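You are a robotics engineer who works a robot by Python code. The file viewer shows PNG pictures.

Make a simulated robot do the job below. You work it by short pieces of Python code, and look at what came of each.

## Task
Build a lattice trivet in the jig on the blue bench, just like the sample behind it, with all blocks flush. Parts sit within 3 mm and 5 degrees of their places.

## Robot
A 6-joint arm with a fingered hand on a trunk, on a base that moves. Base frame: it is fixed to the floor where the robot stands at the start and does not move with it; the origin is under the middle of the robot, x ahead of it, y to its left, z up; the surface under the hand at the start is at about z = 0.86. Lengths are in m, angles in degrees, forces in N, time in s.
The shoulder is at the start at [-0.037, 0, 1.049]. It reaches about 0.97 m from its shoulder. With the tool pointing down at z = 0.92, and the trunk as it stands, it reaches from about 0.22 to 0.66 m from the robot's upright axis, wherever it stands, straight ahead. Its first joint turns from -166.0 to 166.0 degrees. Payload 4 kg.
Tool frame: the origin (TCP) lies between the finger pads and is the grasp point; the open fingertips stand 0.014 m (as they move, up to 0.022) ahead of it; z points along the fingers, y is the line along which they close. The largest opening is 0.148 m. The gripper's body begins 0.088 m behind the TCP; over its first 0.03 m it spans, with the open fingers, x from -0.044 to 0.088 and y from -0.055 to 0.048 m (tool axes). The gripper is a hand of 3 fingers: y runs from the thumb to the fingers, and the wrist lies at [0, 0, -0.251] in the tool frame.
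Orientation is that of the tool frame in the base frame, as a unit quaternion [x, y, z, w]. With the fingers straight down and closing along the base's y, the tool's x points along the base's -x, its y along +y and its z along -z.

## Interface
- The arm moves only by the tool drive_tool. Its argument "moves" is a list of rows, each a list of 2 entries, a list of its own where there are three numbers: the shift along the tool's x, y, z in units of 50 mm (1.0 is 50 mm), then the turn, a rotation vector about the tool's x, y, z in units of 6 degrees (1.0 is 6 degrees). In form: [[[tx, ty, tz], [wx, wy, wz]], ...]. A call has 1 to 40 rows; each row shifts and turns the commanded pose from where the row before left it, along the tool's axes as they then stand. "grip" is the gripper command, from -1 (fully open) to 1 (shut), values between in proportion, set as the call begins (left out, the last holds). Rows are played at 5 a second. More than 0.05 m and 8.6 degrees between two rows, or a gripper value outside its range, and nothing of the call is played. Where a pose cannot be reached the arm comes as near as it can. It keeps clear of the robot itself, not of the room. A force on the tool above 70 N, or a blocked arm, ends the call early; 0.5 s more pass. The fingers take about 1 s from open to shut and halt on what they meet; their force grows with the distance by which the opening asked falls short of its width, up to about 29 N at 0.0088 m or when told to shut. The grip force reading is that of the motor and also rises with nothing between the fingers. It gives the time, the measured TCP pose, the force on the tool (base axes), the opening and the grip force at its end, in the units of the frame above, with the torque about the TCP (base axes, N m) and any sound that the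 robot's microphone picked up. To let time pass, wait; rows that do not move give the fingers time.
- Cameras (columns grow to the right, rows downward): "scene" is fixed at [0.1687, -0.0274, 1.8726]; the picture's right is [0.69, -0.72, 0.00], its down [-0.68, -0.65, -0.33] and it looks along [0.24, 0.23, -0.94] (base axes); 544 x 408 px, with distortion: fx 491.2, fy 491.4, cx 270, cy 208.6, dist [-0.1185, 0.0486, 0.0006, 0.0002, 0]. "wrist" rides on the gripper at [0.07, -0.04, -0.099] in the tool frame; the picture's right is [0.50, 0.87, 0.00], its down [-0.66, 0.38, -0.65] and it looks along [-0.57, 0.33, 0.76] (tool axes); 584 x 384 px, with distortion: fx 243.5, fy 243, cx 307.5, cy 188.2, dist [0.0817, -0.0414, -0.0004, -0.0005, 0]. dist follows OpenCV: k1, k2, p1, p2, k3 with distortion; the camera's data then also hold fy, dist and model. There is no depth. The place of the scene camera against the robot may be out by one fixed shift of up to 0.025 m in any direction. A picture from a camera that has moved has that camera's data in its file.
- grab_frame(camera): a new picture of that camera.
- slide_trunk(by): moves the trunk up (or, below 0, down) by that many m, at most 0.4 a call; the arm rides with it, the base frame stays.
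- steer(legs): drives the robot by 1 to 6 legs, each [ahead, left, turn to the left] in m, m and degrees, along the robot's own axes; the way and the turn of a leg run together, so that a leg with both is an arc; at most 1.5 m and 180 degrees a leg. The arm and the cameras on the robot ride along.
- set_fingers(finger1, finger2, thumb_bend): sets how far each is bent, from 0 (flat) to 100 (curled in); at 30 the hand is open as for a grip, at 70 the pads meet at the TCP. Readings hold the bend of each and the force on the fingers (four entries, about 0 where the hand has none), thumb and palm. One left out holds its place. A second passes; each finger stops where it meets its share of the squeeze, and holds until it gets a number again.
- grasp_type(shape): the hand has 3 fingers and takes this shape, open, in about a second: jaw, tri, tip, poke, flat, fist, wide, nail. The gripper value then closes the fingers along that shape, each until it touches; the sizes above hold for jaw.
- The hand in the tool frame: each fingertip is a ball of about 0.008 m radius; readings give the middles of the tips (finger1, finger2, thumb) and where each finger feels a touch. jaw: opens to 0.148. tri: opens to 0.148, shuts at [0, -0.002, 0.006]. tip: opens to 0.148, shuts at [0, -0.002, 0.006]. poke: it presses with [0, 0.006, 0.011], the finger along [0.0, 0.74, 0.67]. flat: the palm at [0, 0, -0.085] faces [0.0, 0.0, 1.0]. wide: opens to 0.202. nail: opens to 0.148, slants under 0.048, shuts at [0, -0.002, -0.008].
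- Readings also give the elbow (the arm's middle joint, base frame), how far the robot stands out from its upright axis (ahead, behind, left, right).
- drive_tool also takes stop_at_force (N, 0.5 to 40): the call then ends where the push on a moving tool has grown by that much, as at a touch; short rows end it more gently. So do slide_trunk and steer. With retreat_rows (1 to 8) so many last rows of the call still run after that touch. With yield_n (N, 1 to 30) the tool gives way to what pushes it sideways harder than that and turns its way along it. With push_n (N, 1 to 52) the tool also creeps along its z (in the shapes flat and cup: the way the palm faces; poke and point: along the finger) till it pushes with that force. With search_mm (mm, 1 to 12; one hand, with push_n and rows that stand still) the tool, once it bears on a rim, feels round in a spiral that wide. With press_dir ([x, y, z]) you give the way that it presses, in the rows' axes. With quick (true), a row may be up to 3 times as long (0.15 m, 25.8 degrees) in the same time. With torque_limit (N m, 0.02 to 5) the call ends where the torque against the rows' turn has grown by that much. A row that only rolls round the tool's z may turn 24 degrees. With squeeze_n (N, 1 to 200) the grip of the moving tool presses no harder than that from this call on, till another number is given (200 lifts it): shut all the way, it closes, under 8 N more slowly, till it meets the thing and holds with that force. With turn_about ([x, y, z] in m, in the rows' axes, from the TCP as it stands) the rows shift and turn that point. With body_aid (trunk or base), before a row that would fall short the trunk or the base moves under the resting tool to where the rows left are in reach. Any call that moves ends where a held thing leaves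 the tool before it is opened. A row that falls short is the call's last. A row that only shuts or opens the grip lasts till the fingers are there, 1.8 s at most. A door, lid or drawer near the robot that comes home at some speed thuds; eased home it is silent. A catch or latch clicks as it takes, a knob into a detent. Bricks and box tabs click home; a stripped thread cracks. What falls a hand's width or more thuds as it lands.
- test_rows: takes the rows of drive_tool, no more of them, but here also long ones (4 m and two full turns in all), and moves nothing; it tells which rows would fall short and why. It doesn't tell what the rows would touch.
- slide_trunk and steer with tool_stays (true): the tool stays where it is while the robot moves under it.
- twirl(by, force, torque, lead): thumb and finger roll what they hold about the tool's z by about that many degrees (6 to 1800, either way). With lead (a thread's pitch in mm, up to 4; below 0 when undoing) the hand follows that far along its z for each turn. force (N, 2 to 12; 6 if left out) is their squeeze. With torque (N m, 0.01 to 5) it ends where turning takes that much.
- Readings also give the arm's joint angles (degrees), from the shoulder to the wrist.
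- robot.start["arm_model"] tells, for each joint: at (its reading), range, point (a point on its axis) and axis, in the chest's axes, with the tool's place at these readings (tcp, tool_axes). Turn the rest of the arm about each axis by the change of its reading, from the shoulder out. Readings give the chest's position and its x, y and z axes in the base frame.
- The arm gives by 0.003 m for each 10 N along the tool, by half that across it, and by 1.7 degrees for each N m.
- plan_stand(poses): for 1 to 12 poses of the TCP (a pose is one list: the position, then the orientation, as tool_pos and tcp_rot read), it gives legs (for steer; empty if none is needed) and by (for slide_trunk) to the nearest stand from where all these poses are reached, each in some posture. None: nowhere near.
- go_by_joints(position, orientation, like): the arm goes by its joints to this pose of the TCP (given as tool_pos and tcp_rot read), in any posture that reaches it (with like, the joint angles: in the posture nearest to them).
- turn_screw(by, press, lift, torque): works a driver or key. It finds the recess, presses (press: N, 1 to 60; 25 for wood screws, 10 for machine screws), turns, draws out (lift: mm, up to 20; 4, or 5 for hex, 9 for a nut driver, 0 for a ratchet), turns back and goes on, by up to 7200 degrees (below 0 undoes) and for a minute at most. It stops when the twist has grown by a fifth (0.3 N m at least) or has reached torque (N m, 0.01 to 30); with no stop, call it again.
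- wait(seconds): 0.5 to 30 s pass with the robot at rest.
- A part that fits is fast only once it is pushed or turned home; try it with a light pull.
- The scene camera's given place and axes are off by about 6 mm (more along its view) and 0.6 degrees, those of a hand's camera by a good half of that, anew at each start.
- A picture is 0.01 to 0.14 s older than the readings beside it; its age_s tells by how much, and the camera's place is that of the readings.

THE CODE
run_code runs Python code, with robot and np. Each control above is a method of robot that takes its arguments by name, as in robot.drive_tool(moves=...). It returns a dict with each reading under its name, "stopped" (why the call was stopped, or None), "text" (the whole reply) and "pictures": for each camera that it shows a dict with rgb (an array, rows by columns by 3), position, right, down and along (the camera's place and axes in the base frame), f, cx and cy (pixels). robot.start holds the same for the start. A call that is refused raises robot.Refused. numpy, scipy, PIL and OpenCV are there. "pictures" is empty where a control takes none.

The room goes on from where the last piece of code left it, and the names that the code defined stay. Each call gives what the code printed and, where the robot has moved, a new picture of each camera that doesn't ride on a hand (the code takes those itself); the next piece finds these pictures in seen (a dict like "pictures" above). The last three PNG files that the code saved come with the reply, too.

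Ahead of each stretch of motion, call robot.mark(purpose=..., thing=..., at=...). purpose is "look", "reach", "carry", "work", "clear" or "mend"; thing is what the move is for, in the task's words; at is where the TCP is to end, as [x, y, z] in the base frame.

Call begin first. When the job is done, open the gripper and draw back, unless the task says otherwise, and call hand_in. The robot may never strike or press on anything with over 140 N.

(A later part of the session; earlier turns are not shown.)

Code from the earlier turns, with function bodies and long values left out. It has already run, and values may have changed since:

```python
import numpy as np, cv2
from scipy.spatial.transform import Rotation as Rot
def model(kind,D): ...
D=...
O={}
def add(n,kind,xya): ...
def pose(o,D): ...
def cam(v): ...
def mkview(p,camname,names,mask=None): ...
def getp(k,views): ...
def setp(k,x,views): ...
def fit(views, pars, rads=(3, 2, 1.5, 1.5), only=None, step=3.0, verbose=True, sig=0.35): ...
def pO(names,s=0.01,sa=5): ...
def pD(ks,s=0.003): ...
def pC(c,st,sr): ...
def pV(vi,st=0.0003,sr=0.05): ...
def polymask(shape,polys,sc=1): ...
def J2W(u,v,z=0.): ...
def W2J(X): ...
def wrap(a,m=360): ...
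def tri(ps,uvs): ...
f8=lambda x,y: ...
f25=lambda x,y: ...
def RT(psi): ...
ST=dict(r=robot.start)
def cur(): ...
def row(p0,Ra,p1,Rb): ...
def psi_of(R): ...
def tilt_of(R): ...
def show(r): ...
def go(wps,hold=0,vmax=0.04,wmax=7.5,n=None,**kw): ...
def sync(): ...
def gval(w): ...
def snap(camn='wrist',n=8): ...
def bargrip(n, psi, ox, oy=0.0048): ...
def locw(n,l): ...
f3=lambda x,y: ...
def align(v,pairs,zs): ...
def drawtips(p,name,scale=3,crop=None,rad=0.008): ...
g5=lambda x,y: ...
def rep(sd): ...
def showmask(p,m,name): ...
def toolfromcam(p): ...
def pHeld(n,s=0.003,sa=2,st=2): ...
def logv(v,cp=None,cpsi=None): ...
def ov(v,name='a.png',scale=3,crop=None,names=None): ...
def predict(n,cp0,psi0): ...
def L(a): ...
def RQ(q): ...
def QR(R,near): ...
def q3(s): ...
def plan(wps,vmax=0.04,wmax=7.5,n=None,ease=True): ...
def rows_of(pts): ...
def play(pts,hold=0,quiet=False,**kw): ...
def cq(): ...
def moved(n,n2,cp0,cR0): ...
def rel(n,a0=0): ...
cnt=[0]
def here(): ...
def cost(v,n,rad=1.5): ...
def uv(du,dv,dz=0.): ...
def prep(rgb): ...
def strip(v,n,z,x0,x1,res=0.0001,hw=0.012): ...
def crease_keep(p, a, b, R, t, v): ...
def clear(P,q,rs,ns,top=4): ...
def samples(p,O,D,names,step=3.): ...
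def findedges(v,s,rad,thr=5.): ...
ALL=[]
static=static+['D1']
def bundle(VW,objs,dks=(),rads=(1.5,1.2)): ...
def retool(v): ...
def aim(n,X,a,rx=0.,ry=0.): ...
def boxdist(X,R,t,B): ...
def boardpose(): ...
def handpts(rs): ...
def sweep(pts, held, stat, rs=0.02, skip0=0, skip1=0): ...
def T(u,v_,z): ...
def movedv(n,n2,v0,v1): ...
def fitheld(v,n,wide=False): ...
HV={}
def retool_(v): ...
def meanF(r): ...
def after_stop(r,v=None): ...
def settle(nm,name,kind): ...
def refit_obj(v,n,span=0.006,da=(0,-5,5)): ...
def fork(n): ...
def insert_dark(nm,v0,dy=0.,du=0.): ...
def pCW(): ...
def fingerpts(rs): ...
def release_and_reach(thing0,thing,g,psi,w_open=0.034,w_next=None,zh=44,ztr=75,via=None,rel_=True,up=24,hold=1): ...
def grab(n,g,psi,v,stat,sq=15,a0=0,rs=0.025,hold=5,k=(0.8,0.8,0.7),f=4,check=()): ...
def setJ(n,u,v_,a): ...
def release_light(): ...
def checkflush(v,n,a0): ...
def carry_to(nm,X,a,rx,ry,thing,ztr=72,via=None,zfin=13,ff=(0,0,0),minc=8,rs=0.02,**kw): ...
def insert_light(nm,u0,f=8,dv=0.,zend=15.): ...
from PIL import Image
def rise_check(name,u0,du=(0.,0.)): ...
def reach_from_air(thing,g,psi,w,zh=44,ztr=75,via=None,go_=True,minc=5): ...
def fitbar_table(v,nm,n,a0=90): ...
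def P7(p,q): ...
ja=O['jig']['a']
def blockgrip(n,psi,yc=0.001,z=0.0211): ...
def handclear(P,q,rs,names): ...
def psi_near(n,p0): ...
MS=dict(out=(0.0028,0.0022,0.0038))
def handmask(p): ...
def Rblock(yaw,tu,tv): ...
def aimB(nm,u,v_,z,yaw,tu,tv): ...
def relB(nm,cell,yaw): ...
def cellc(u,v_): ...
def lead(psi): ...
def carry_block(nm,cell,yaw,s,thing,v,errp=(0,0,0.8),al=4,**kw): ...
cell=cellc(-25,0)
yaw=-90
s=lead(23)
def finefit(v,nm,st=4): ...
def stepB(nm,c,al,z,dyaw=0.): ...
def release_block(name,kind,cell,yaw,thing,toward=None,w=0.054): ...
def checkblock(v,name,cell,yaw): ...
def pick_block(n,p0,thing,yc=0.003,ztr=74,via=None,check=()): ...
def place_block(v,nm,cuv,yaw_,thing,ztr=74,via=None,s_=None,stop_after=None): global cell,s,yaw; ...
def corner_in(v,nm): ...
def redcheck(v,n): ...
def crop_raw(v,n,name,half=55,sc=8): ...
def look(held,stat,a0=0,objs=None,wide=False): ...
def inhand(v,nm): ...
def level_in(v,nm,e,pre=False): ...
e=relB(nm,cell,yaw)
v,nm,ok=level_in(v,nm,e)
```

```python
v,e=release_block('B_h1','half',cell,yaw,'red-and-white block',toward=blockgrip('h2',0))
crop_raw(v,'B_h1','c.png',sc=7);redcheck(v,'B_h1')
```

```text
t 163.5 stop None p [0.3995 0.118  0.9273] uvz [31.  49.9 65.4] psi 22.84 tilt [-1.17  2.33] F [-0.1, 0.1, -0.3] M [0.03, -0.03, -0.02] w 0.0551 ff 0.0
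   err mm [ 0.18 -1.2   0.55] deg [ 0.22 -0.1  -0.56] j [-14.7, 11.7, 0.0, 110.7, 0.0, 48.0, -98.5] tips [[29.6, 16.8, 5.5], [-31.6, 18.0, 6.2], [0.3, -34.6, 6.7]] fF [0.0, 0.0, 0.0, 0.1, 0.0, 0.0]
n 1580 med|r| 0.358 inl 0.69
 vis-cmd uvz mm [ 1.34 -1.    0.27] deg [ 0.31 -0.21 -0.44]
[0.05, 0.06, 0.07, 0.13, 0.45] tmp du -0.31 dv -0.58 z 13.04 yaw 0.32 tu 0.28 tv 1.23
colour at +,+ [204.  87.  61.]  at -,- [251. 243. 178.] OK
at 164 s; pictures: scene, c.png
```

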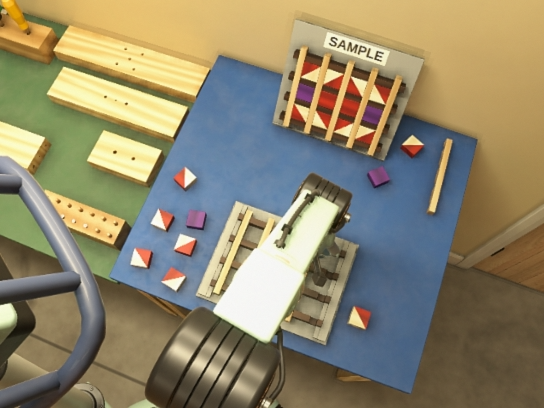

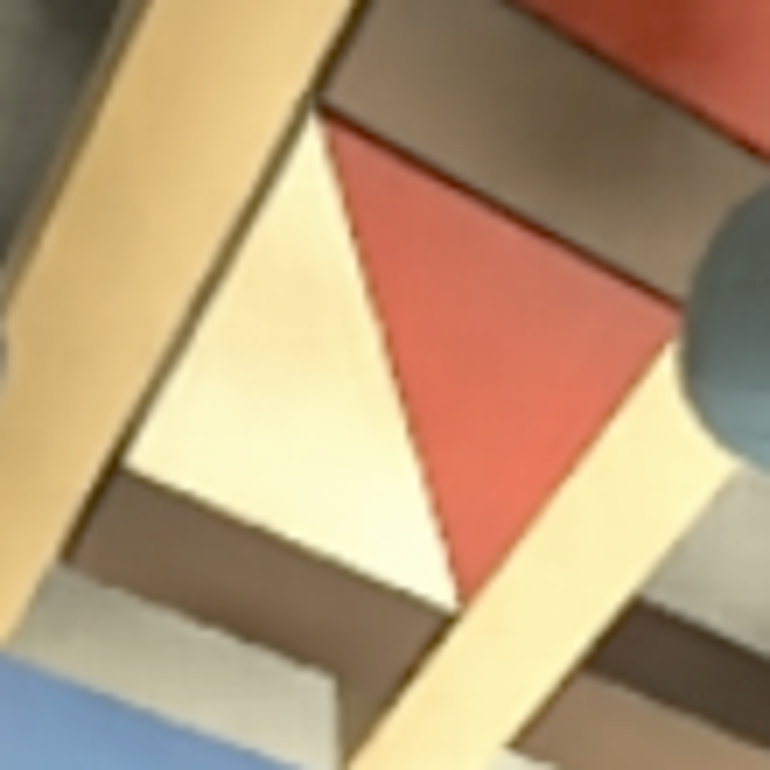

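```python
def blockgrip(n,psi,yc=0.003,z=0.0215): return _bg(n,psi,yc,z)
def pick_block(n,p0,thing,yc=0.003,ztr=74,via=None,check=(),minc=6):
    psi=psi_near(n,p0);g=blockgrip(n,psi,yc)
    MS['on']=False
    r=reach_from_air(thing,g,psi,0.054,zh=44,ztr=ztr,via=via)
    if not r: return None,None
    v,_=look(None,static,objs=[n]);ov(v,'b.png',1.5)
    return grip_block(v,n,p0,yc,check,minc)
def grip_block(v,n,p0,yc=0.003,check=(),minc=6):
    psi=psi_near(n,p0);g=blockgrip(n,psi,yc)
    hc=handclear(g,psi,0.035,[m for m in static if m!=n]);print('hand clear',hc)
    if hc[0][0]<minc or np.abs(v['err']).max()>0.006: print('HALT');return v,None
    if O[n]['kind']=='half' and not redcheck(v,n): print('HALT colour');return v,None
    a0=90*round(wrap(O[n]['a']-ja)/90)
    MS['on']=True
    v['err']=np.array([v['err'][0],v['err'][1],0.0011+0.25*v['err'][2]])
    v,nm=grab(n,g,psi,v,static,sq=8,a0=a0,rs=0.035,hold=4,k=(0.6,0.6,1),check=check)
    if nm:
        finefit(v,nm);rel(nm,a0)
        ih=inhand(v,nm);ff=ST['r']['finger_forces'] if 'finger_forces' in ST['r'] else None
        if cost(v,nm,1.2)>0.22 or not(17<ih[2]<24) or abs(O[nm]['rx'])>8 or abs(O[nm]['ry'])>8: print('HALT grip',nm);ST['nm']=nm;return v,None
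    return v,nm
def do_block(n,p0,cuv,yaw_,thing,nxt=None,**kw):
    global v,nm,ok,e
    ok=False
    v,nm=pick_block(n,p0,thing,**kw)
    if not nm:
        if v: ov(v,'a.png',2)
        return False
    v,nm,ok=place_block(v,nm,cuv,yaw_,thing)
    ov(v,'a.png',4,crop=(210,60,410,240))
    if not ok: return False
    return finish(n,thing,nxt)
def finish(n,thing,nxt):
    global v,e
    v,e=release_block('B_'+n,O[n]['kind'],cell,yaw,thing,toward=None if nxt is None else blockgrip(nxt,0))
    crop_raw(v,'B_'+n,'c.png',sc=6)
    if O[n]['kind']=='half': redcheck(v,'B_'+n)
    return e[2]<14.6
do_block('h2',0,(-75,-50),180,'red-and-white block',nxt='h6')
```

```text
10 [(14.2, 'h2', 9), (18.9, 'L4', 0), (19.9, 'D1', 0), (20.2, 'D2', 0)]
t 166.0 stop None p [0.3493 0.4124 0.9075] uvz [-259.8  118.    45.6] psi 0.34 tilt [0.34 0.12] F [0.4, 0.0, -1.0] M [-0.02, 0.02, 0.0] w 0.0551 ff 0.1
   err mm [ 2.1  -0.86  1.63] deg [ 0.12 -0.34 -0.05] j [-48.9, 30.5, 0.0, 87.3, -9.6, 55.4, -36.5] tips [[29.6, 16.8, 5.5], [-31.6, 18.0, 6.2], [0.3, -34.6, 6.7]] fF [0.1, 0.0, 0.0, 0.1, 0.0, 0.1]
n 182 med|r| 0.233 inl 0.89
 vis-cmd uvz mm [1.19 1.68 1.71] deg [ 0.02 -0.41  0.08]
h2 uvz -264.18 117.53 0.00 yaw 157.49 rx 0 ry 0
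hand clear [(38.0, 'p1'), (51.6, 'h3'), (74.2, 'jig')]
colour at +,+ [166.  61.  40.]  at -,- [206. 177. 111.] OK
clear [(4.4, 'h2', 1), (38.0, 'p1', 2), (51.6, 'h3', 0)]
t 167.5 stop None p [0.3496 0.413  0.8818] uvz [-260.3  118.5   19.9] psi -0.23 tilt [0.34 0.23] F [0.6, -0.8, -0.3] M [0.02, 0.01, 0.03] w 0.0551 ff 0.1
   err mm [ 3.59 -0.51 -0.04] deg [ 0.23 -0.34 -0.57] j [-48.6, 32.3, 0.0, 88.5, -9.9, 52.3, -35.6] tips [[29.6, 16.8, 5.5], [-31.6, 18.0, 6.2], [0.3, -34.6, 6.7]] fF [0.1, 0.1, 0.1, 0.0, 0.1, 0.1]
t 169.8 stop None p [0.3495 0.413  0.8821] uvz [-260.3  118.4   20.2] psi -0.23 tilt [0.34 0.23] F [0.2, 1.0, 1.2] M [0.02, -0.03, 0.01] w 0.0212 ff 2.9
   err mm [ 3.49 -0.51  0.26] deg [ 0.23 -0.34 -0.57] j [-48.6, 32.3, 0.0, 88.5, -9.9, 52.3, -35.6] tips [[27.0, 14.7, 6.3], [-25.0, 14.0, 5.5], [0.2, -7.8, 5.7]] fF [0.5, 0.2, 0.1, 0.0, 0.2, 0.0]
['mean force: [-0.08, 0.04, 0.16]']
n 40 med|r| 0.764 inl 0.42
 vis-cmd uvz mm [1.33 0.36 1.88] deg [ 0.28 -0.38 -0.48]
 cost 0.414 h2h_53 uvz -268.09 119.15 0.95 yaw -23.59 rx 0.28 ry 0.2
 in hand [-0.2  8.  20.9]
cost 0.417 h2h_53 uvz -268.00 119.19 0.85 yaw -23.66 rx 0.26 ry -0.01
HALT grip h2h_53
at 170 s; pictures: scene, b.png, a.png
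```

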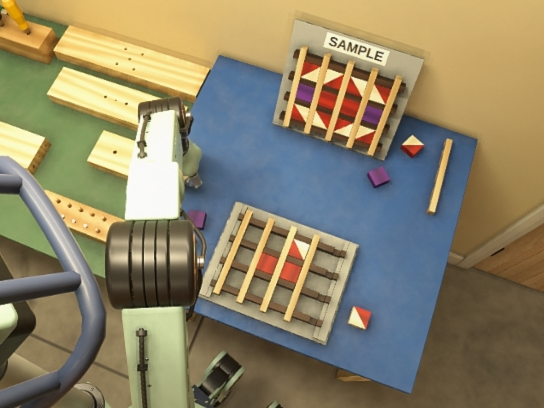

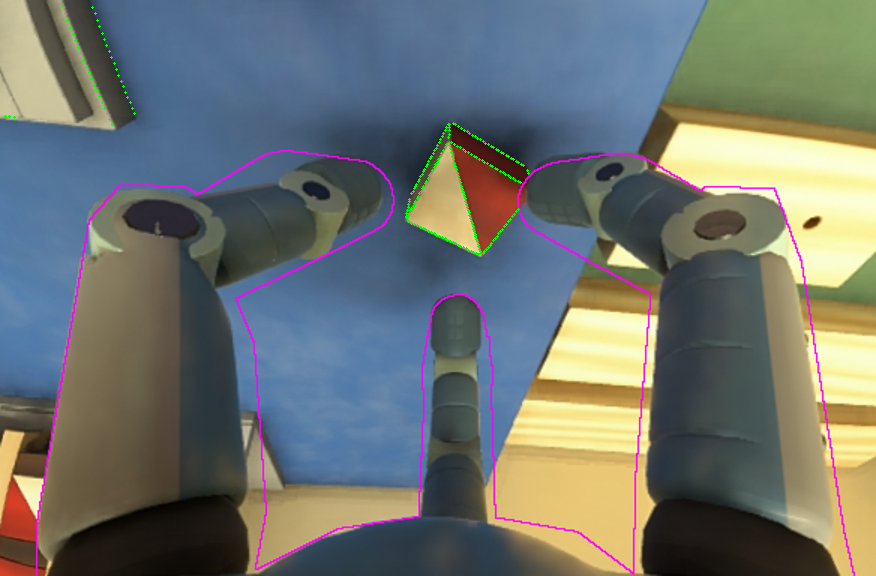

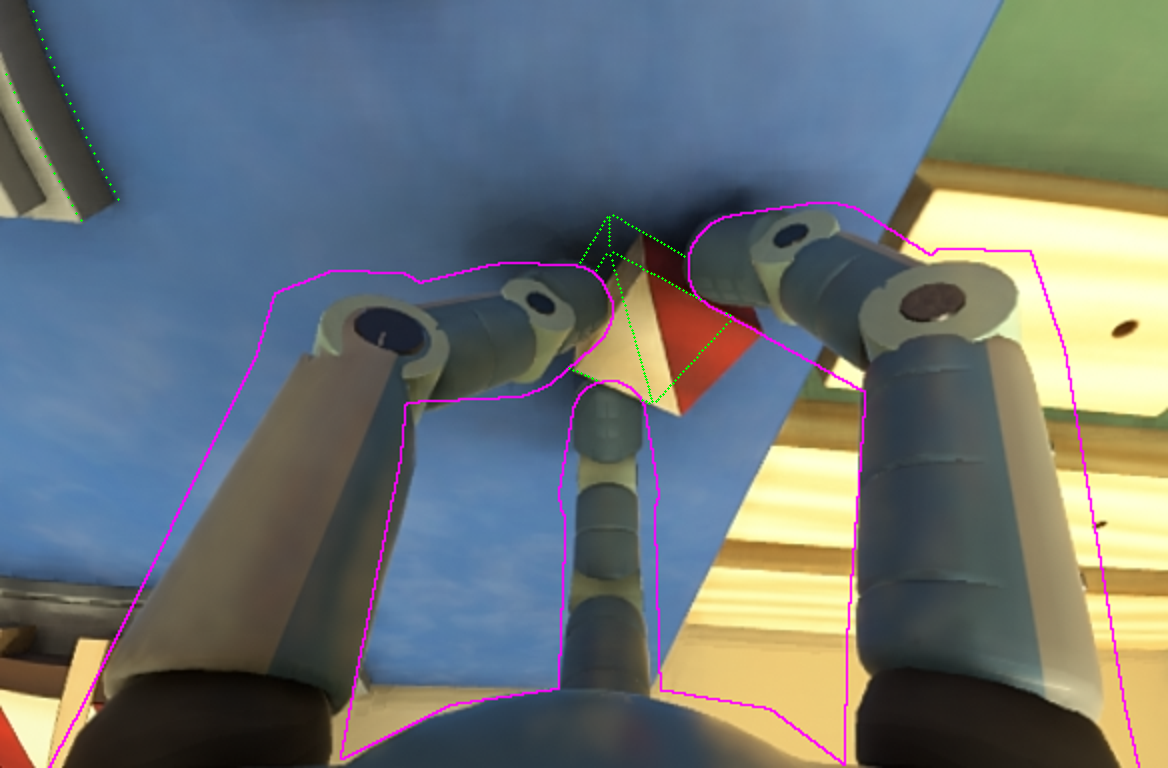

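```python
r=play([],hold=2,grip=1,squeeze_n=8)
print([l for l in r['text'].split('\n') if 'touch' in l or 'bend' in l])
W=snap();Image.fromarray(W['rgb']).crop((210,60,430,260)).resize((880,800),Image.BICUBIC).save('a.png')
```

```text
t 170.7 stop None p [0.3496 0.4131 0.8821] uvz [-260.3  118.5   20.2] psi -0.23 tilt [0.34 0.23] F [-0.2, -0.4, 0.4] M [-0.03, -0.03, -0.02] w 0.0214 ff 7.9
   err mm [ 3.59 -0.41  0.26] deg [ 0.23 -0.34 -0.57] j [-48.6, 32.3, 0.0, 88.5, -9.9, 52.3, -35.6] tips [[24.6, 12.1, 4.8], [-21.3, 10.2, 4.8], [0.4, -3.7, 2.5]] fF [6.5, 6.8, 0.0, 0.0, 2.4, 0.1]
['bend: [60.0, 61.0, 73.0]', 'touch: [[0.0193, 0.0123, 0.0047], [-0.0163, 0.0109, 0.0047], [0.0001, 0.0027, 0.0036]]']
at 171 s; pictures: scene, a.png
```

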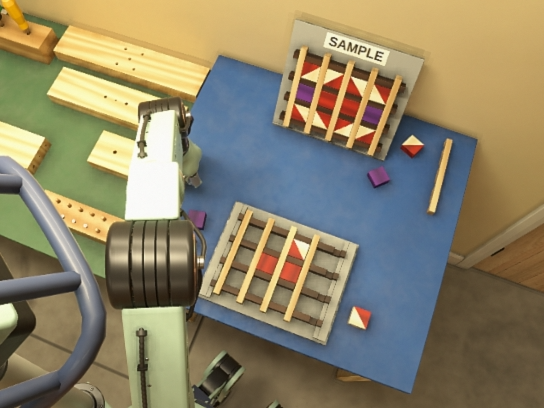

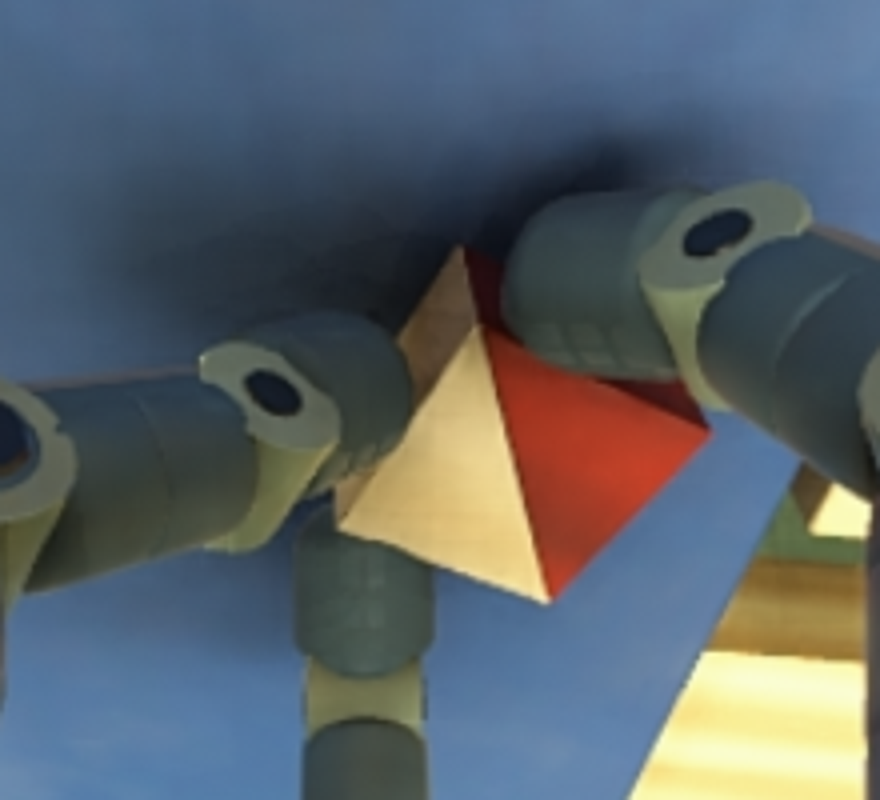

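```python
def refit_held(v,nm,base,dys,da=(0,),tilts=(0,4,8)):
    res=[];Rt=v['Rv']
    for dy in dys:
        for tl in tilts:
          for a_ in da:
            X=v['tv']+Rt.apply([-0.0005,dy,0]);o=dict(base,x=X[0],y=X[1],dz=0.0003*tl)
            R=Rot.from_rotvec(Rt.apply([np.radians(tl),0,0]))*Rot.from_euler('z',base['a']+a_,degrees=True);e_=R.as_euler('xyz',degrees=True)
            o.update(rx=e_[0],ry=e_[1],a=base['a']+wrap(e_[2]-base['a']));O[nm]=o
            try:
                fit([v],pHeld(nm,0.002,2,3),rads=(3.5,2.5,2,1.5),only=[nm],verbose=False,step=3);res.append((cost(v,nm,1.5),dict(O[nm])))
            except Exception as ex: pass
    res.sort(key=lambda x:x[0]);O[nm]=res[0][1];print([round(float(c),2) for c,_ in res[:5]]);finefit(v,nm);print(np.round(inhand(v,nm),1))
v,nm=look('h2h',[m for m in static if m!='jig'],a0=180)
refit_held(v,nm,O['h2'],(0.018,0.02,0.022),da=(0,-2,2));rel(nm,180)
ov(v,'a.png',5,crop=(230,80,430,260))
```

```text
no fixed part in view
 vis-cmd uvz mm [1.63 0.43 1.29] deg [ 0.26 -0.37 -0.49]
 cost 0.5 h2h_54 uvz -265.48 119.40 1.29 yaw -21.0 rx -0.14 ry -0.07
 in hand [-1.2  5.9 20. ]
[0.04, 0.04, 0.04, 0.04, 0.05]
cost 0.044 [-0.1 20.2 19.3]
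h2h_54 uvz -279.14 123.92 2.04 yaw -22.41 rx -0.08 ry 3.26
at 171 s; pictures: a.png
```

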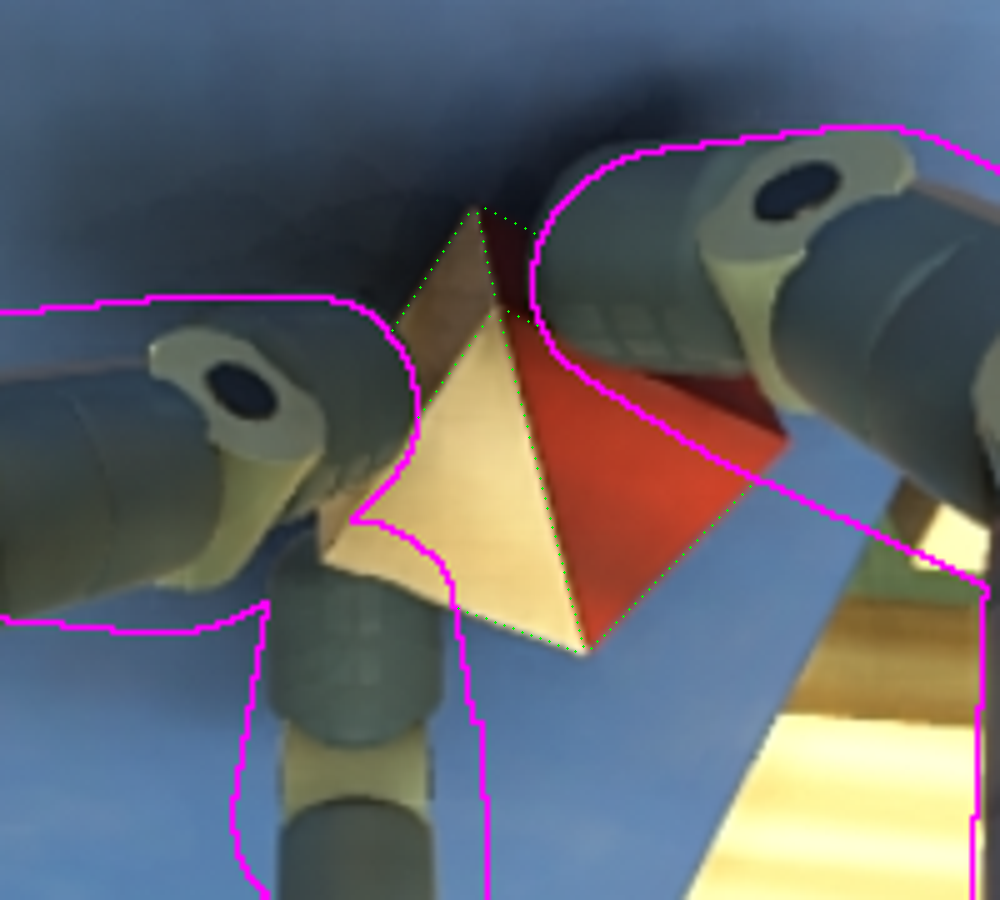

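```python
v,nm,ok=place_block(v,nm,(-75,-50),180,'red-and-white block')
ov(v,'a.png',5,crop=(230,60,430,240))
```

```text
(np.float64(-74.79531426046586), np.float64(-50.02648333272239)) [ 1. -1.] 22.752941443018898
10 [(15.7, 'L1', 8), (15.9, 'D4', 8), (16.9, 'D3', 8), (17.1, 'L2', 8)] [0.3 0.  0. ] [22.9  8.2 -0.8]
t 173.2 stop None p [0.274  0.1574 0.9157] uvz [-54.1 -50.4  53.8] psi 22.95 tilt [1.07 8.6 ] F [0.0, 0.2, 0.0] M [0.03, 0.0, 0.03] w 0.0207 ff 8.0
   err mm [-0.02  0.52 -0.41] deg [ 0.43 -0.26 -0.22] j [-23.0, -1.9, 0.0, 134.7, 6.4, 33.6, -95.2] tips [[24.6, 12.1, 4.8], [-21.3, 10.2, 4.8], [0.0, -3.6, 3.6]] fF [7.9, 7.8, 0.0, 0.0, 0.7, 0.0]
n 1587 med|r| 0.342 inl 0.75
 vis-cmd uvz mm [-0.5  -0.5   0.23] deg [ 0.65 -0.31 -0.25]
 cost 0.029 h2h_55 uvz -76.62 -49.73 38.21 yaw 1.32 rx -4.26 ry -3.77
 in hand [ 0.1 20.2 19.2]
cost 0.029 h2h_55 du -1.80 dv 0.27 z 38.23 yaw 1.16 tu 3.85 tv -4.15
t 174.7 stop None p [0.2735 0.1549 0.91  ] uvz [-51.9 -51.9  48.1] psi 21.91 tilt [1.28 8.51] F [0.7, 0.0, -0.4] M [0.0, -0.03, -0.01] w 0.0213 ff 8.3
   err mm [-0.2   1.02  0.1 ] deg [ 0.23 -0.63 -0.12] j [-22.7, -1.3, 0.0, 135.2, 6.5, 32.3, -94.7] tips [[24.6, 12.1, 4.8], [-23.3, 10.7, 5.0], [-0.4, -4.3, 2.5]] fF [6.0, 5.8, 0.1, 0.0, 2.2, 0.1]
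n 1600 med|r| 0.36 inl 0.73
 vis-cmd uvz mm [-0.97  0.61  0.53] deg [ 0.43 -0.65 -0.12]
 cost 0.073 h2h_56 uvz -74.64 -48.83 31.45 yaw -0.2 rx -4.65 ry -3.59
 in hand [-0.7 20.3 20.1]
cost 0.071 h2h_56 du 0.37 dv 1.01 z 31.63 yaw -0.39 tu 3.35 tv -4.54
HALT corner
at 175 s; pictures: scene, a.png
```

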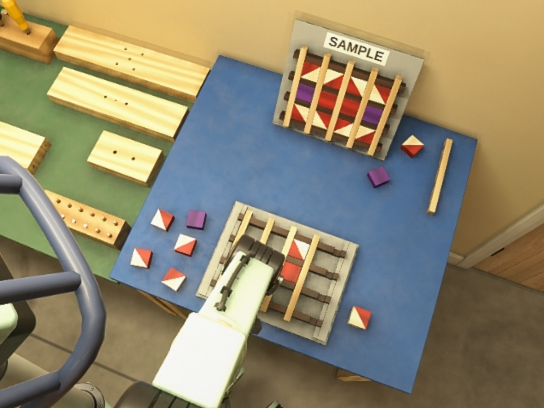

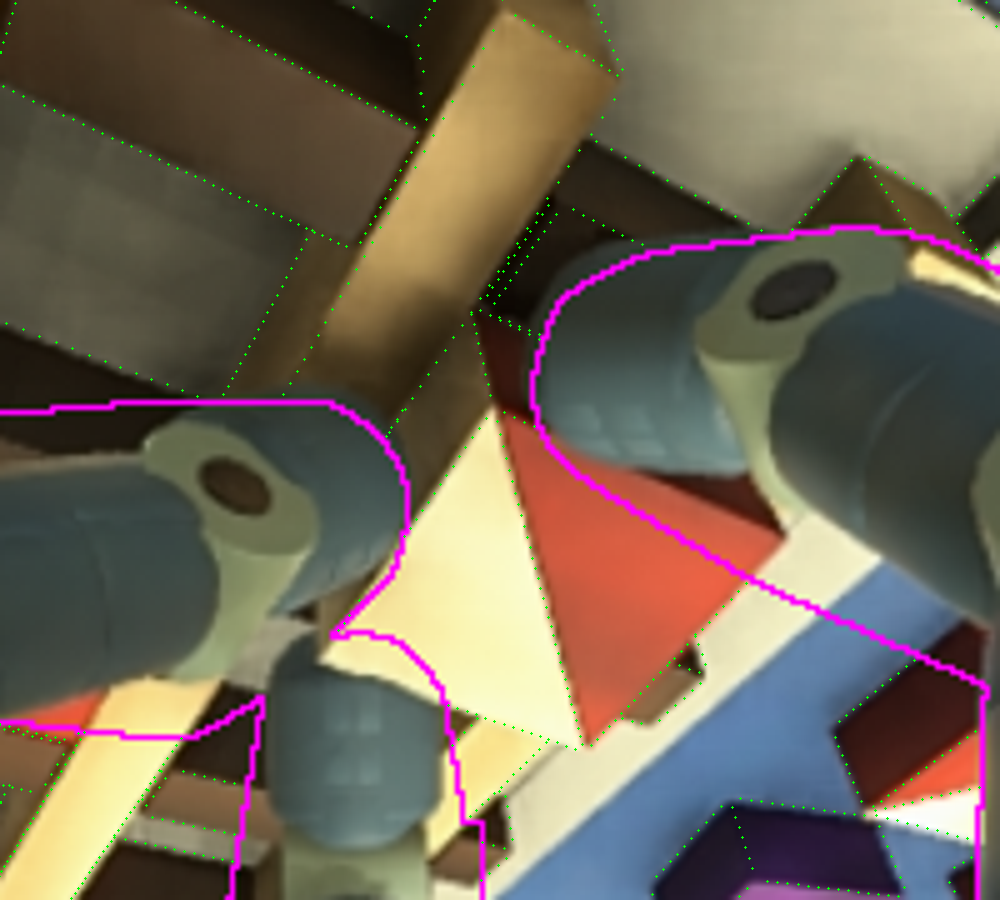

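```python
e=relB(nm,cell,yaw)
X=pose(O[nm],D)[1]+uv(0,-0.0004,0.0002);O[nm].update(x=X[0],y=X[1],dz=X[2]-D['zt']);e=relB(nm,cell,yaw)
v,nm,ok=level_in(v,nm,e)
ov(v,'a.png',5,crop=(230,60,430,240));print([l for l in ST['r']['text'].split('\n') if 'touch' in l or 'bend' in l])
```

```text
h2h_56 du 0.37 dv 1.01 z 31.63 yaw -0.39 tu 3.35 tv -4.54
h2h_56 du 0.37 dv 0.61 z 31.83 yaw -0.39 tu 3.35 tv -4.54
zend 25.9
t 176.3 stop None p [0.2738 0.1559 0.9062] uvz [-52.8 -51.2  44.3] psi 21.7 tilt [-1.65  4.35] F [0.2, -0.2, -0.1] M [-0.01, -0.01, 0.02] w 0.0207 ff 8.3
   err mm [-0.04  0.79  0.84] deg [ 0.38 -0.37 -0.25] j [-25.0, 1.5, 0.0, 132.1, 0.4, 36.8, -87.4] tips [[24.1, 11.8, 4.9], [-23.3, 10.7, 5.0], [0.0, -2.8, 3.1]] fF [6.8, 6.9, 0.0, 0.0, 2.0, 0.1]
n 1600 med|r| 0.312 inl 0.75
 vis-cmd uvz mm [-1.31 -0.08  1.01] deg [ 0.4  -0.41 -0.19]
 cost 0.037 h2h_57 uvz -75.73 -49.70 25.02 yaw -0.04 rx -0.0 ry -0.21
 in hand [-1.4 20.8 21.2]
cost 0.038 h2h_57 du -0.98 dv 0.38 z 24.97 yaw -0.02 tu 0.20 tv -0.03
['bend: [60.0, 61.0, 73.0]', 'touch: [[0.0198, 0.0117, 0.0043], [-0.0172, 0.0103, 0.0052], [0.0, 0.0025, 0.0036]]']
at 176 s; pictures: scene, a.png
```

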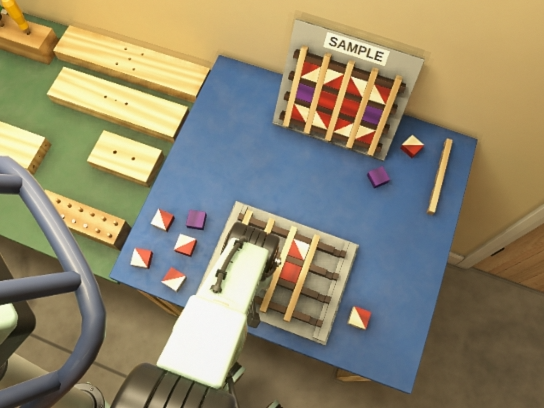

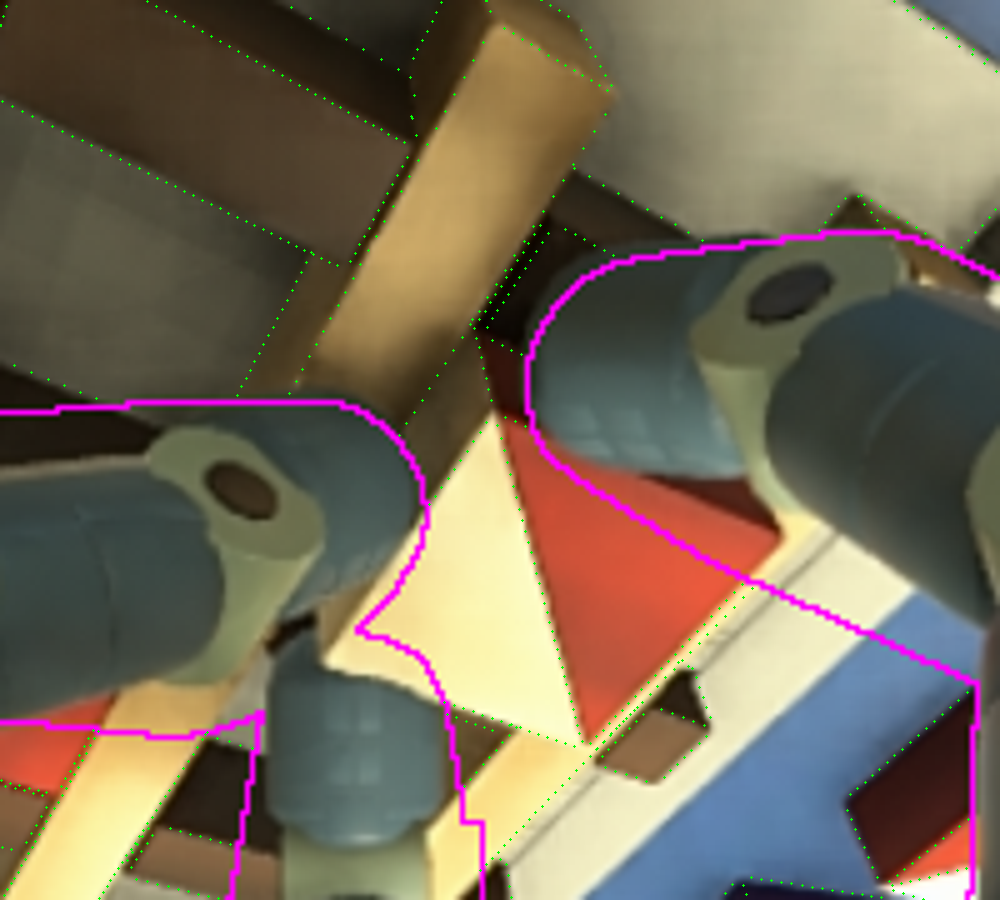

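```python
def release_soft(name,kind,cell,yaw,thing,toward=None):
    h=here();q=cq();d=np.zeros(2)
    if toward is not None:
        d=(W2J(toward)-W2J(h[0]))[:2];d=d/np.linalg.norm(d)*0.004
    robot.mark(purpose='clear',thing=thing,at=L(h[0]+uv(d[0],d[1],0.02)))
    b=ST['r']['bend'];ST['r']=robot.set_fingers(finger1=56.5,finger2=56.5,thumb_bend=float(b[2]-5))
    q0=np.array([q[0],0,0])
    r=play([(h[0]+[0,0,0.008],q*0.7+q0*0.3),(h[0]+uv(d[0],d[1],0.02),q*0.4+q0*0.6)])
    O[name]=dict(kind=kind,x=0,y=0,a=0,dz=D['tp']);setJ(name,cell[0],cell[1],yaw)
    MS['on']=False
    v,_=look(None,static)
    static.append(name);v['names'].append(name)
    return v,checkblock(v,name,cell,yaw)
v,e=release_soft('B_h2','half',cell,yaw,'red-and-white block',toward=blockgrip('h6',0))
crop_raw(v,'B_h2','c.png',sc=7);redcheck(v,'B_h2')
```

```text
t 178.4 stop None p [0.2694 0.1576 0.9267] uvz [-56.  -54.6  64.8] psi 21.68 tilt [-0.73  1.96] F [-0.7, 0.9, -0.3] M [-0.03, 0.0, -0.01] w 0.0253 ff 0.1
   err mm [-1.82 -0.53  1.34] deg [ 0.37 -0.08 -0.25] j [-27.9, -1.0, 0.0, 131.2, -4.3, 40.5, -80.9] tips [[28.9, 16.9, 5.7], [-28.8, 16.6, 6.1], [0.8, -12.2, 6.3]] fF [0.0, 0.0, 0.0, 0.0, 0.1, 0.1]
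n 1756 med|r| 0.312 inl 0.78
 vis-cmd uvz mm [-0.61 -0.97  0.31] deg [ 0.57 -0.28 -0.1 ]
[0.05, 0.05, 0.06, 0.37, 0.4] tmp du -0.71 dv -0.02 z 12.37 yaw 0.43 tu 1.30 tv 1.13
colour at +,+ [222.  93.  65.]  at -,- [249. 234. 160.] OK
at 178 s; pictures: scene, c.png
```

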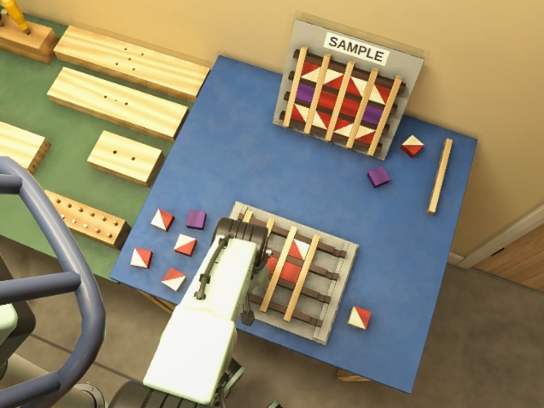

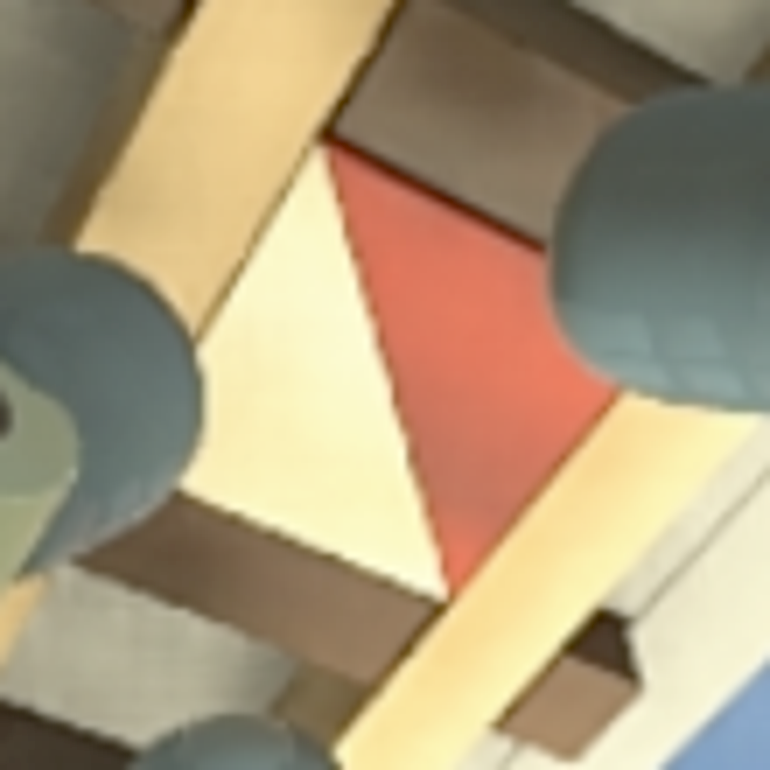

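```python
def grip_block(v,n,p0,yc=0.0015,check=(),minc=6):
    psi=psi_near(n,p0);g=blockgrip(n,psi,yc)
    hc=handclear(g,psi,0.035,[m for m in static if m!=n]);print('hand clear',hc)
    if hc[0][0]<minc or np.abs(v['err']).max()>0.006: print('HALT');return v,None
    if O[n]['kind']=='half' and not redcheck(v,n): print('HALT colour');return v,None
    a0=90*round(wrap(O[n]['a']-ja)/90)
    MS['on']=True
    v['err']=np.array([v['err'][0],v['err'][1],0.0011+0.25*v['err'][2]])
    v,nm=grab(n,g,psi,v,static,sq=8,a0=a0,rs=0.035,hold=4,k=(0.6,0.6,1),check=check)
    if nm:
        if ST['r']['finger_force']<6:
            play([],hold=2,grip=1,squeeze_n=8);v,nm=look(n+'h',static,a0=a0)
        yb=ST['r']['fingertips'][2][1]+0.0238
        refit_held(v,nm,O[n],(yb-0.0015,yb,yb+0.0015),da=(0,-2,2),tilts=(2,5));rel(nm,a0)
        ih=inhand(v,nm)
        if cost(v,nm,1.2)>0.22 or not(17<ih[2]<24) or abs(O[nm]['rx'])>8 or abs(O[nm]['ry'])>8: print('HALT grip',nm);ST['nm']=nm;return v,None
    return v,nm
def pick_block(n,p0,thing,yc=0.0015,ztr=74,via=None,check=(),minc=6):
    psi=psi_near(n,p0);g=blockgrip(n,psi,yc)
    MS['on']=False
    r=reach_from_air(thing,g,psi,0.054,zh=44,ztr=ztr,via=via)
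    if not r: return None,None
    v,_=look(None,static,objs=[n]);ov(v,'b.png',1.5)
    return grip_block(v,n,p0,yc,check,minc)
def corner_in(v,nm):
    pts=[stepB(nm,-1.3,4,35.5),stepB(nm,-1.0,4,33.3),stepB(nm,0.1,4,32.8),stepB(nm,0.85,4,32.3)]
    r=play(pts,hold=1,stop_at_force=5)
    v,nm=look(nm,static,a0=yaw);finefit(v,nm);e=relB(nm,cell,yaw)
    if r['stopped'] or cost(v,nm,1.2)>0.25 or abs(e[3])>1.6 or (e[:2]*s).min()<-1.1 or (e[:2]*s).max()>1.3 or e[2]>33.4 or (e[4:]*s).min()<2.2:
        print('HALT corner');return v,nm,False
    return level_in(v,nm,e)
def finish(n,thing,nxt):
    global v,e
    f=release_soft if inhand(v,nm)[1]>11 else release_block
    v,e=f('B_'+n,O[n]['kind'],cell,yaw,thing,toward=None if nxt is None else blockgrip(nxt,0))
    crop_raw(v,'B_'+n,'c.png',sc=6)
    if O[n]['kind']=='half': redcheck(v,'B_'+n)
    return e[2]<14.6
print(do_block('h6',12,(-75,50),90,'red-and-white block',nxt='h4',check=('h4',)))
```

```text
6 [(14.2, 'h6', 5), (18.3, 'D3', 0), (18.5, 'D4', 0), (20.3, 'B_h2', 0)]
t 180.0 stop None p [0.1793 0.2695 0.9034] uvz [-194.1  -94.2   41.5] psi 11.59 tilt [0.42 0.39] F [-0.2, -0.2, 0.0] M [-0.01, 0.02, 0.02] w 0.0534 ff 0.0
   err mm [ 1.46  2.29 -2.47] deg [ 0.39 -0.42 -0.33] j [-54.2, 4.4, 0.0, 132.8, -14.0, 37.1, -36.7] tips [[30.3, 17.7, 5.6], [-30.6, 17.9, 6.5], [-0.3, -34.2, 6.3]] fF [0.0, 0.0, 0.1, 0.1, 0.0, 0.0]
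n 960 med|r| 0.342 inl 0.71
 vis-cmd uvz mm [-1.51  1.37 -1.17] deg [ 0.22 -0.17 -0.32]
h6 uvz -193.93 -96.03 0.00 yaw 79.56 rx 0 ry 0
hand clear [(10.2, 'jig'), (12.6, 'h4'), (27.9, 'D4')]
colour at +,+ [147.  66.  48.]  at -,- [228. 201. 134.] OK
clear [(4.4, 'h6', 1), (10.2, 'jig', 2), (12.6, 'h4', 1)]
t 181.4 stop None p [0.179  0.2675 0.8805] uvz [-192.4  -95.2   18.6] psi 12.06 tilt [0.19 0.37] F [-0.5, -1.0, 0.6] M [-0.02, -0.01, -0.03] w 0.0534 ff 0.0
   err mm [ 1.42  1.53 -2.06] deg [ 0.37 -0.19 -0.34] j [-53.4, 7.3, 0.0, 134.0, -15.2, 33.0, -36.4] tips [[30.3, 17.7, 5.6], [-30.6, 17.9, 6.5], [-0.3, -34.2, 6.3]] fF [0.0, 0.0, 0.0, 0.0, 0.0, 0.1]
t 183.2 stop None p [0.1791 0.2676 0.8807] uvz [-192.5  -95.1   18.8] psi 12.06 tilt [0.19 0.37] F [-0.3, 0.1, 0.3] M [0.0, 0.0, 0.0] w 0.0356 ff 8.0
   err mm [ 1.52  1.63 -1.86] deg [ 0.37 -0.19 -0.34] j [-53.4, 7.2, 0.0, 134.0, -15.2, 33.0, -36.4] tips [[23.7, 13.4, 4.5], [-23.5, 12.2, 5.0], [-0.1, -21.4, 4.5]] fF [6.4, 6.5, 0.0, 0.1, 3.7, 0.1]
['mean force: [0.01, -0.07, 0.06]', 'touch: [[0.0198, 0.013, 0.0049], [-0.0168, 0.0122, 0.0047], [-0.0006, -0.0147, 0.0054]]']
n 756 med|r| 0.304 inl 0.73
 vis-cmd uvz mm [-1.45  1.82 -0.2 ] deg [ 0.45 -0.17 -0.26]
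 cost 0.055 h6h_58 uvz -195.84 -94.17 1.28 yaw -11.16 rx -2.24 ry -0.54
 in hand [-0.5  2.9 19.2]
h4 uvz -201.43 -20.46 0.00 yaw -87.39 rx 0 ry 0
[0.06, 0.06, 0.06, 0.06, 0.06]
cost 0.059 [-0.5  2.9 19.2]
h6h_58 uvz -195.83 -94.15 1.28 yaw -11.18 rx -2.26 ry -0.57
(np.float64(-74.79531426046586), np.float64(50.07202144093996)) [ 1. -1.] 23.581577939676343
8 [(13.0, 'D2', 6), (15.0, 'L1', 6), (15.2, 'L2', 6), (15.6, 'D1', 6)] [12.4  0.   0. ] [23.7  7.1 -0.7]
t 185.4 stop None p [0.3609 0.2122 0.9173] uvz [-70.8  50.9  55.4] psi 23.43 tilt [1.11 7.11] F [1.0, 0.0, -0.3] M [0.01, 0.0, 0.03] w 0.0346 ff 8.0
   err mm [ 0.72  0.23 -0.69] deg [ 0.04 -0.33 -0.48] j [-26.5, 11.0, 0.0, 115.4, 2.1, 40.4, -89.0] tips [[24.4, 13.7, 5.2], [-23.1, 12.7, 5.2], [-0.1, -21.4, 4.5]] fF [8.1, 7.9, 0.0, 0.1, 1.9, 0.1]
n 1078 med|r| 0.293 inl 0.77
 vis-cmd uvz mm [-0.73  0.92 -0.15] deg [ 0.04 -0.28 -0.39]
 cost 0.067 h6h_59 uvz -77.25 52.71 37.29 yaw -0.09 rx 4.38 ry -3.66
 in hand [-0.4  3.6 19.2]
cost 0.069 h6h_59 du -2.43 dv 2.62 z 37.30 yaw 0.03 tu 4.33 tv -3.61
t 186.9 stop None p [0.3583 0.2079 0.9126] uvz [-67.9  46.9  50.7] psi 23.59 tilt [1.41 7.3 ] F [0.4, 1.5, 0.5] M [0.06, 0.0, 0.0] w 0.0352 ff 7.9
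   err mm [ 0.2   0.25 -0.41] deg [ 0.39 -0.17 -0.31] j [-25.8, 10.6, 0.0, 116.9, 2.7, 38.7, -90.1] tips [[24.4, 13.7, 5.2], [-23.0, 12.5, 5.7], [-0.1, -21.4, 4.5]] fF [7.5, 8.2, 0.0, 0.0, 1.3, 0.1]
n 1151 med|r| 0.394 inl 0.67
 vis-cmd uvz mm [-0.16  0.59 -0.22] deg [ 0.59 -0.1  -0.24]
 cost 0.07 h6h_60 uvz -74.00 49.39 32.25 yaw -0.0 rx 4.61 ry -3.76
 in hand [-0.9  4.  19.3]
cost 0.07 h6h_60 du 0.79 dv -0.68 z 32.27 yaw 0.17 tu 4.61 tv -3.79
zend 26.3
t 188.0 stop None p [0.3589 0.2091 0.9085] uvz [-68.7  47.9  46.6] psi 23.09 tilt [0.13 2.25] F [-0.4, 1.7, 0.3] M [-0.03, 0.0, 0.01] w 0.0365 ff 8.4
   err mm [ 0.08 -1.09  0.94] deg [ 0.52 -0.39 -0.4 ] j [-28.4, 13.0, 0.0, 113.9, -4.4, 43.0, -82.0] tips [[24.4, 13.7, 5.2], [-22.9, 13.3, 4.7], [-0.1, -21.4, 4.5]] fF [7.8, 8.3, 0.1, 0.1, 0.7, 0.0]
n 1239 med|r| 0.382 inl 0.68
 vis-cmd uvz mm [ 0.68 -0.11  0.83] deg [ 0.55 -0.28 -0.28]
 cost 0.078 h6h_61 uvz -73.89 48.65 28.11 yaw 0.7 rx -0.16 ry 0.48
 in hand [-0.3  4.1 18.6]
cost 0.079 h6h_61 du 0.75 dv -1.43 z 27.94 yaw 0.79 tu 0.03 tv 0.69
HALT level
False
at 188 s; pictures: scene, b.png, a.png
```

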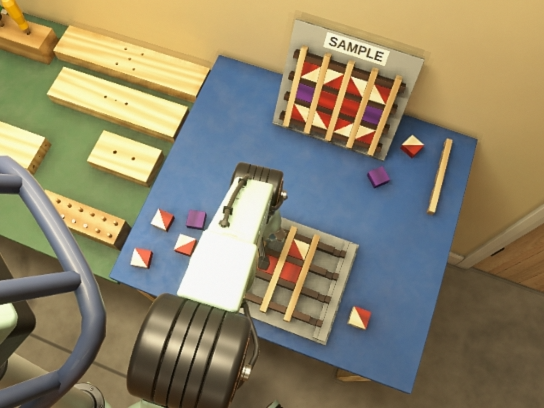

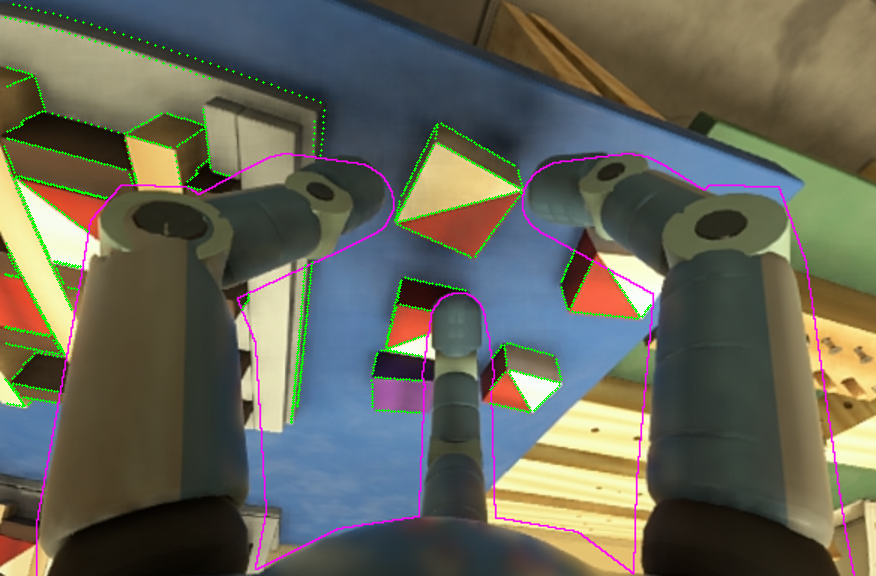

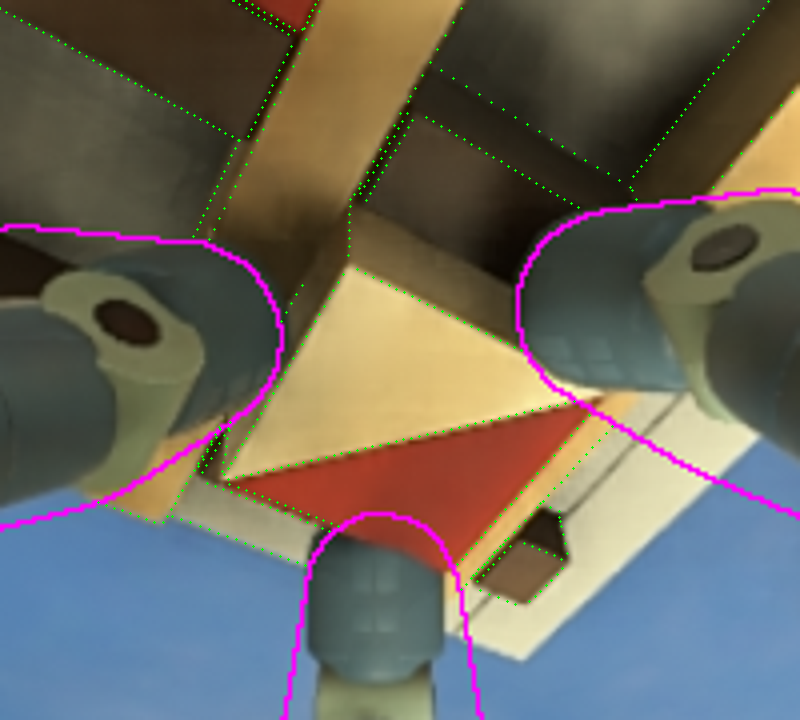

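```python
print(finish('h6','red-and-white block','h4'))
for n in ['h4','h3','p1','h5']:
    for k in range(4):
        psi=(O[n]['a']+90*k+200)%360-200
        print(n,'psi %.0f'%psi,handclear(blockgrip(n,psi,0.0015),psi,0.035,[m for m in static if m!=n]))
```

```text
t 189.9 stop None p [0.3553 0.2126 0.9277] uvz [-73.4  45.9  65.8] psi 23.19 tilt [0.38 1.01] F [-0.1, 0.7, -0.3] M [0.03, 0.0, 0.0] w 0.056 ff 0.1
   err mm [-0.4  -0.09  0.14] deg [ 0.32 -0.49 -0.28] j [-30.0, 11.1, 0.0, 113.0, -6.2, 46.1, -79.4] tips [[30.1, 17.2, 4.9], [-30.5, 18.0, 5.5], [-0.4, -34.7, 4.7]] fF [0.0, 0.0, 0.0, 0.0, 0.0, 0.0]
n 1345 med|r| 0.326 inl 0.7
 vis-cmd uvz mm [ 0.11 -0.5  -0.01] deg [ 0.39 -0.48 -0.23]
[0.04, 0.14, 0.16, 0.37, 0.48] tmp du 0.65 dv 0.87 z 10.69 yaw -0.03 tu -0.47 tv 0.27
colour at +,+ [171.  74.  52.]  at -,- [245. 218. 143.] OK
True
h4 psi -155 [(2.9, 'p1'), (11.4, 'h3'), (33.3, 'h5')]
h4 psi -65 [(9.7, 'h3'), (19.6, 'p1'), (23.1, 'jig')]
h4 psi 25 [(-0.7, 'p1'), (16.5, 'jig'), (22.7, 'h3')]
h4 psi 115 [(-5.3, 'p1'), (21.7, 'jig'), (25.1, 'h5')]
h3 psi -71 [(8.2, 'p1'), (23.5, 'h5'), (26.2, 'h4')]
h3 psi 19 [(7.3, 'p1'), (8.6, 'h4'), (34.1, 'h5')]
h3 psi 109 [(10.0, 'h4'), (23.9, 'p1'), (48.1, 'h5')]
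h3 psi -161 [(18.7, 'p1'), (26.3, 'h4'), (28.6, 'h5')]
p1 psi -146 [(1.7, 'h3'), (4.3, 'h4'), (33.1, 'jig')]
p1 psi -56 [(-4.6, 'h4'), (15.7, 'h3'), (27.7, 'jig')]
p1 psi 34 [(-1.0, 'h4'), (18.8, 'jig'), (29.3, 'h3')]
p1 psi 124 [(11.1, 'h3'), (14.0, 'h4'), (21.7, 'jig')]
h5 psi -56 [(24.2, 'h4'), (40.5, 'h3'), (66.1, 'p1')]
h5 psi 34 [(29.2, 'h4'), (38.1, 'h3'), (82.2, 'p1')]
h5 psi 124 [(26.4, 'h3'), (47.5, 'h4'), (78.0, 'p1')]
h5 psi -146 [(28.3, 'h3'), (38.2, 'h4'), (63.9, 'p1')]
at 190 s; pictures: scene, c.png
```

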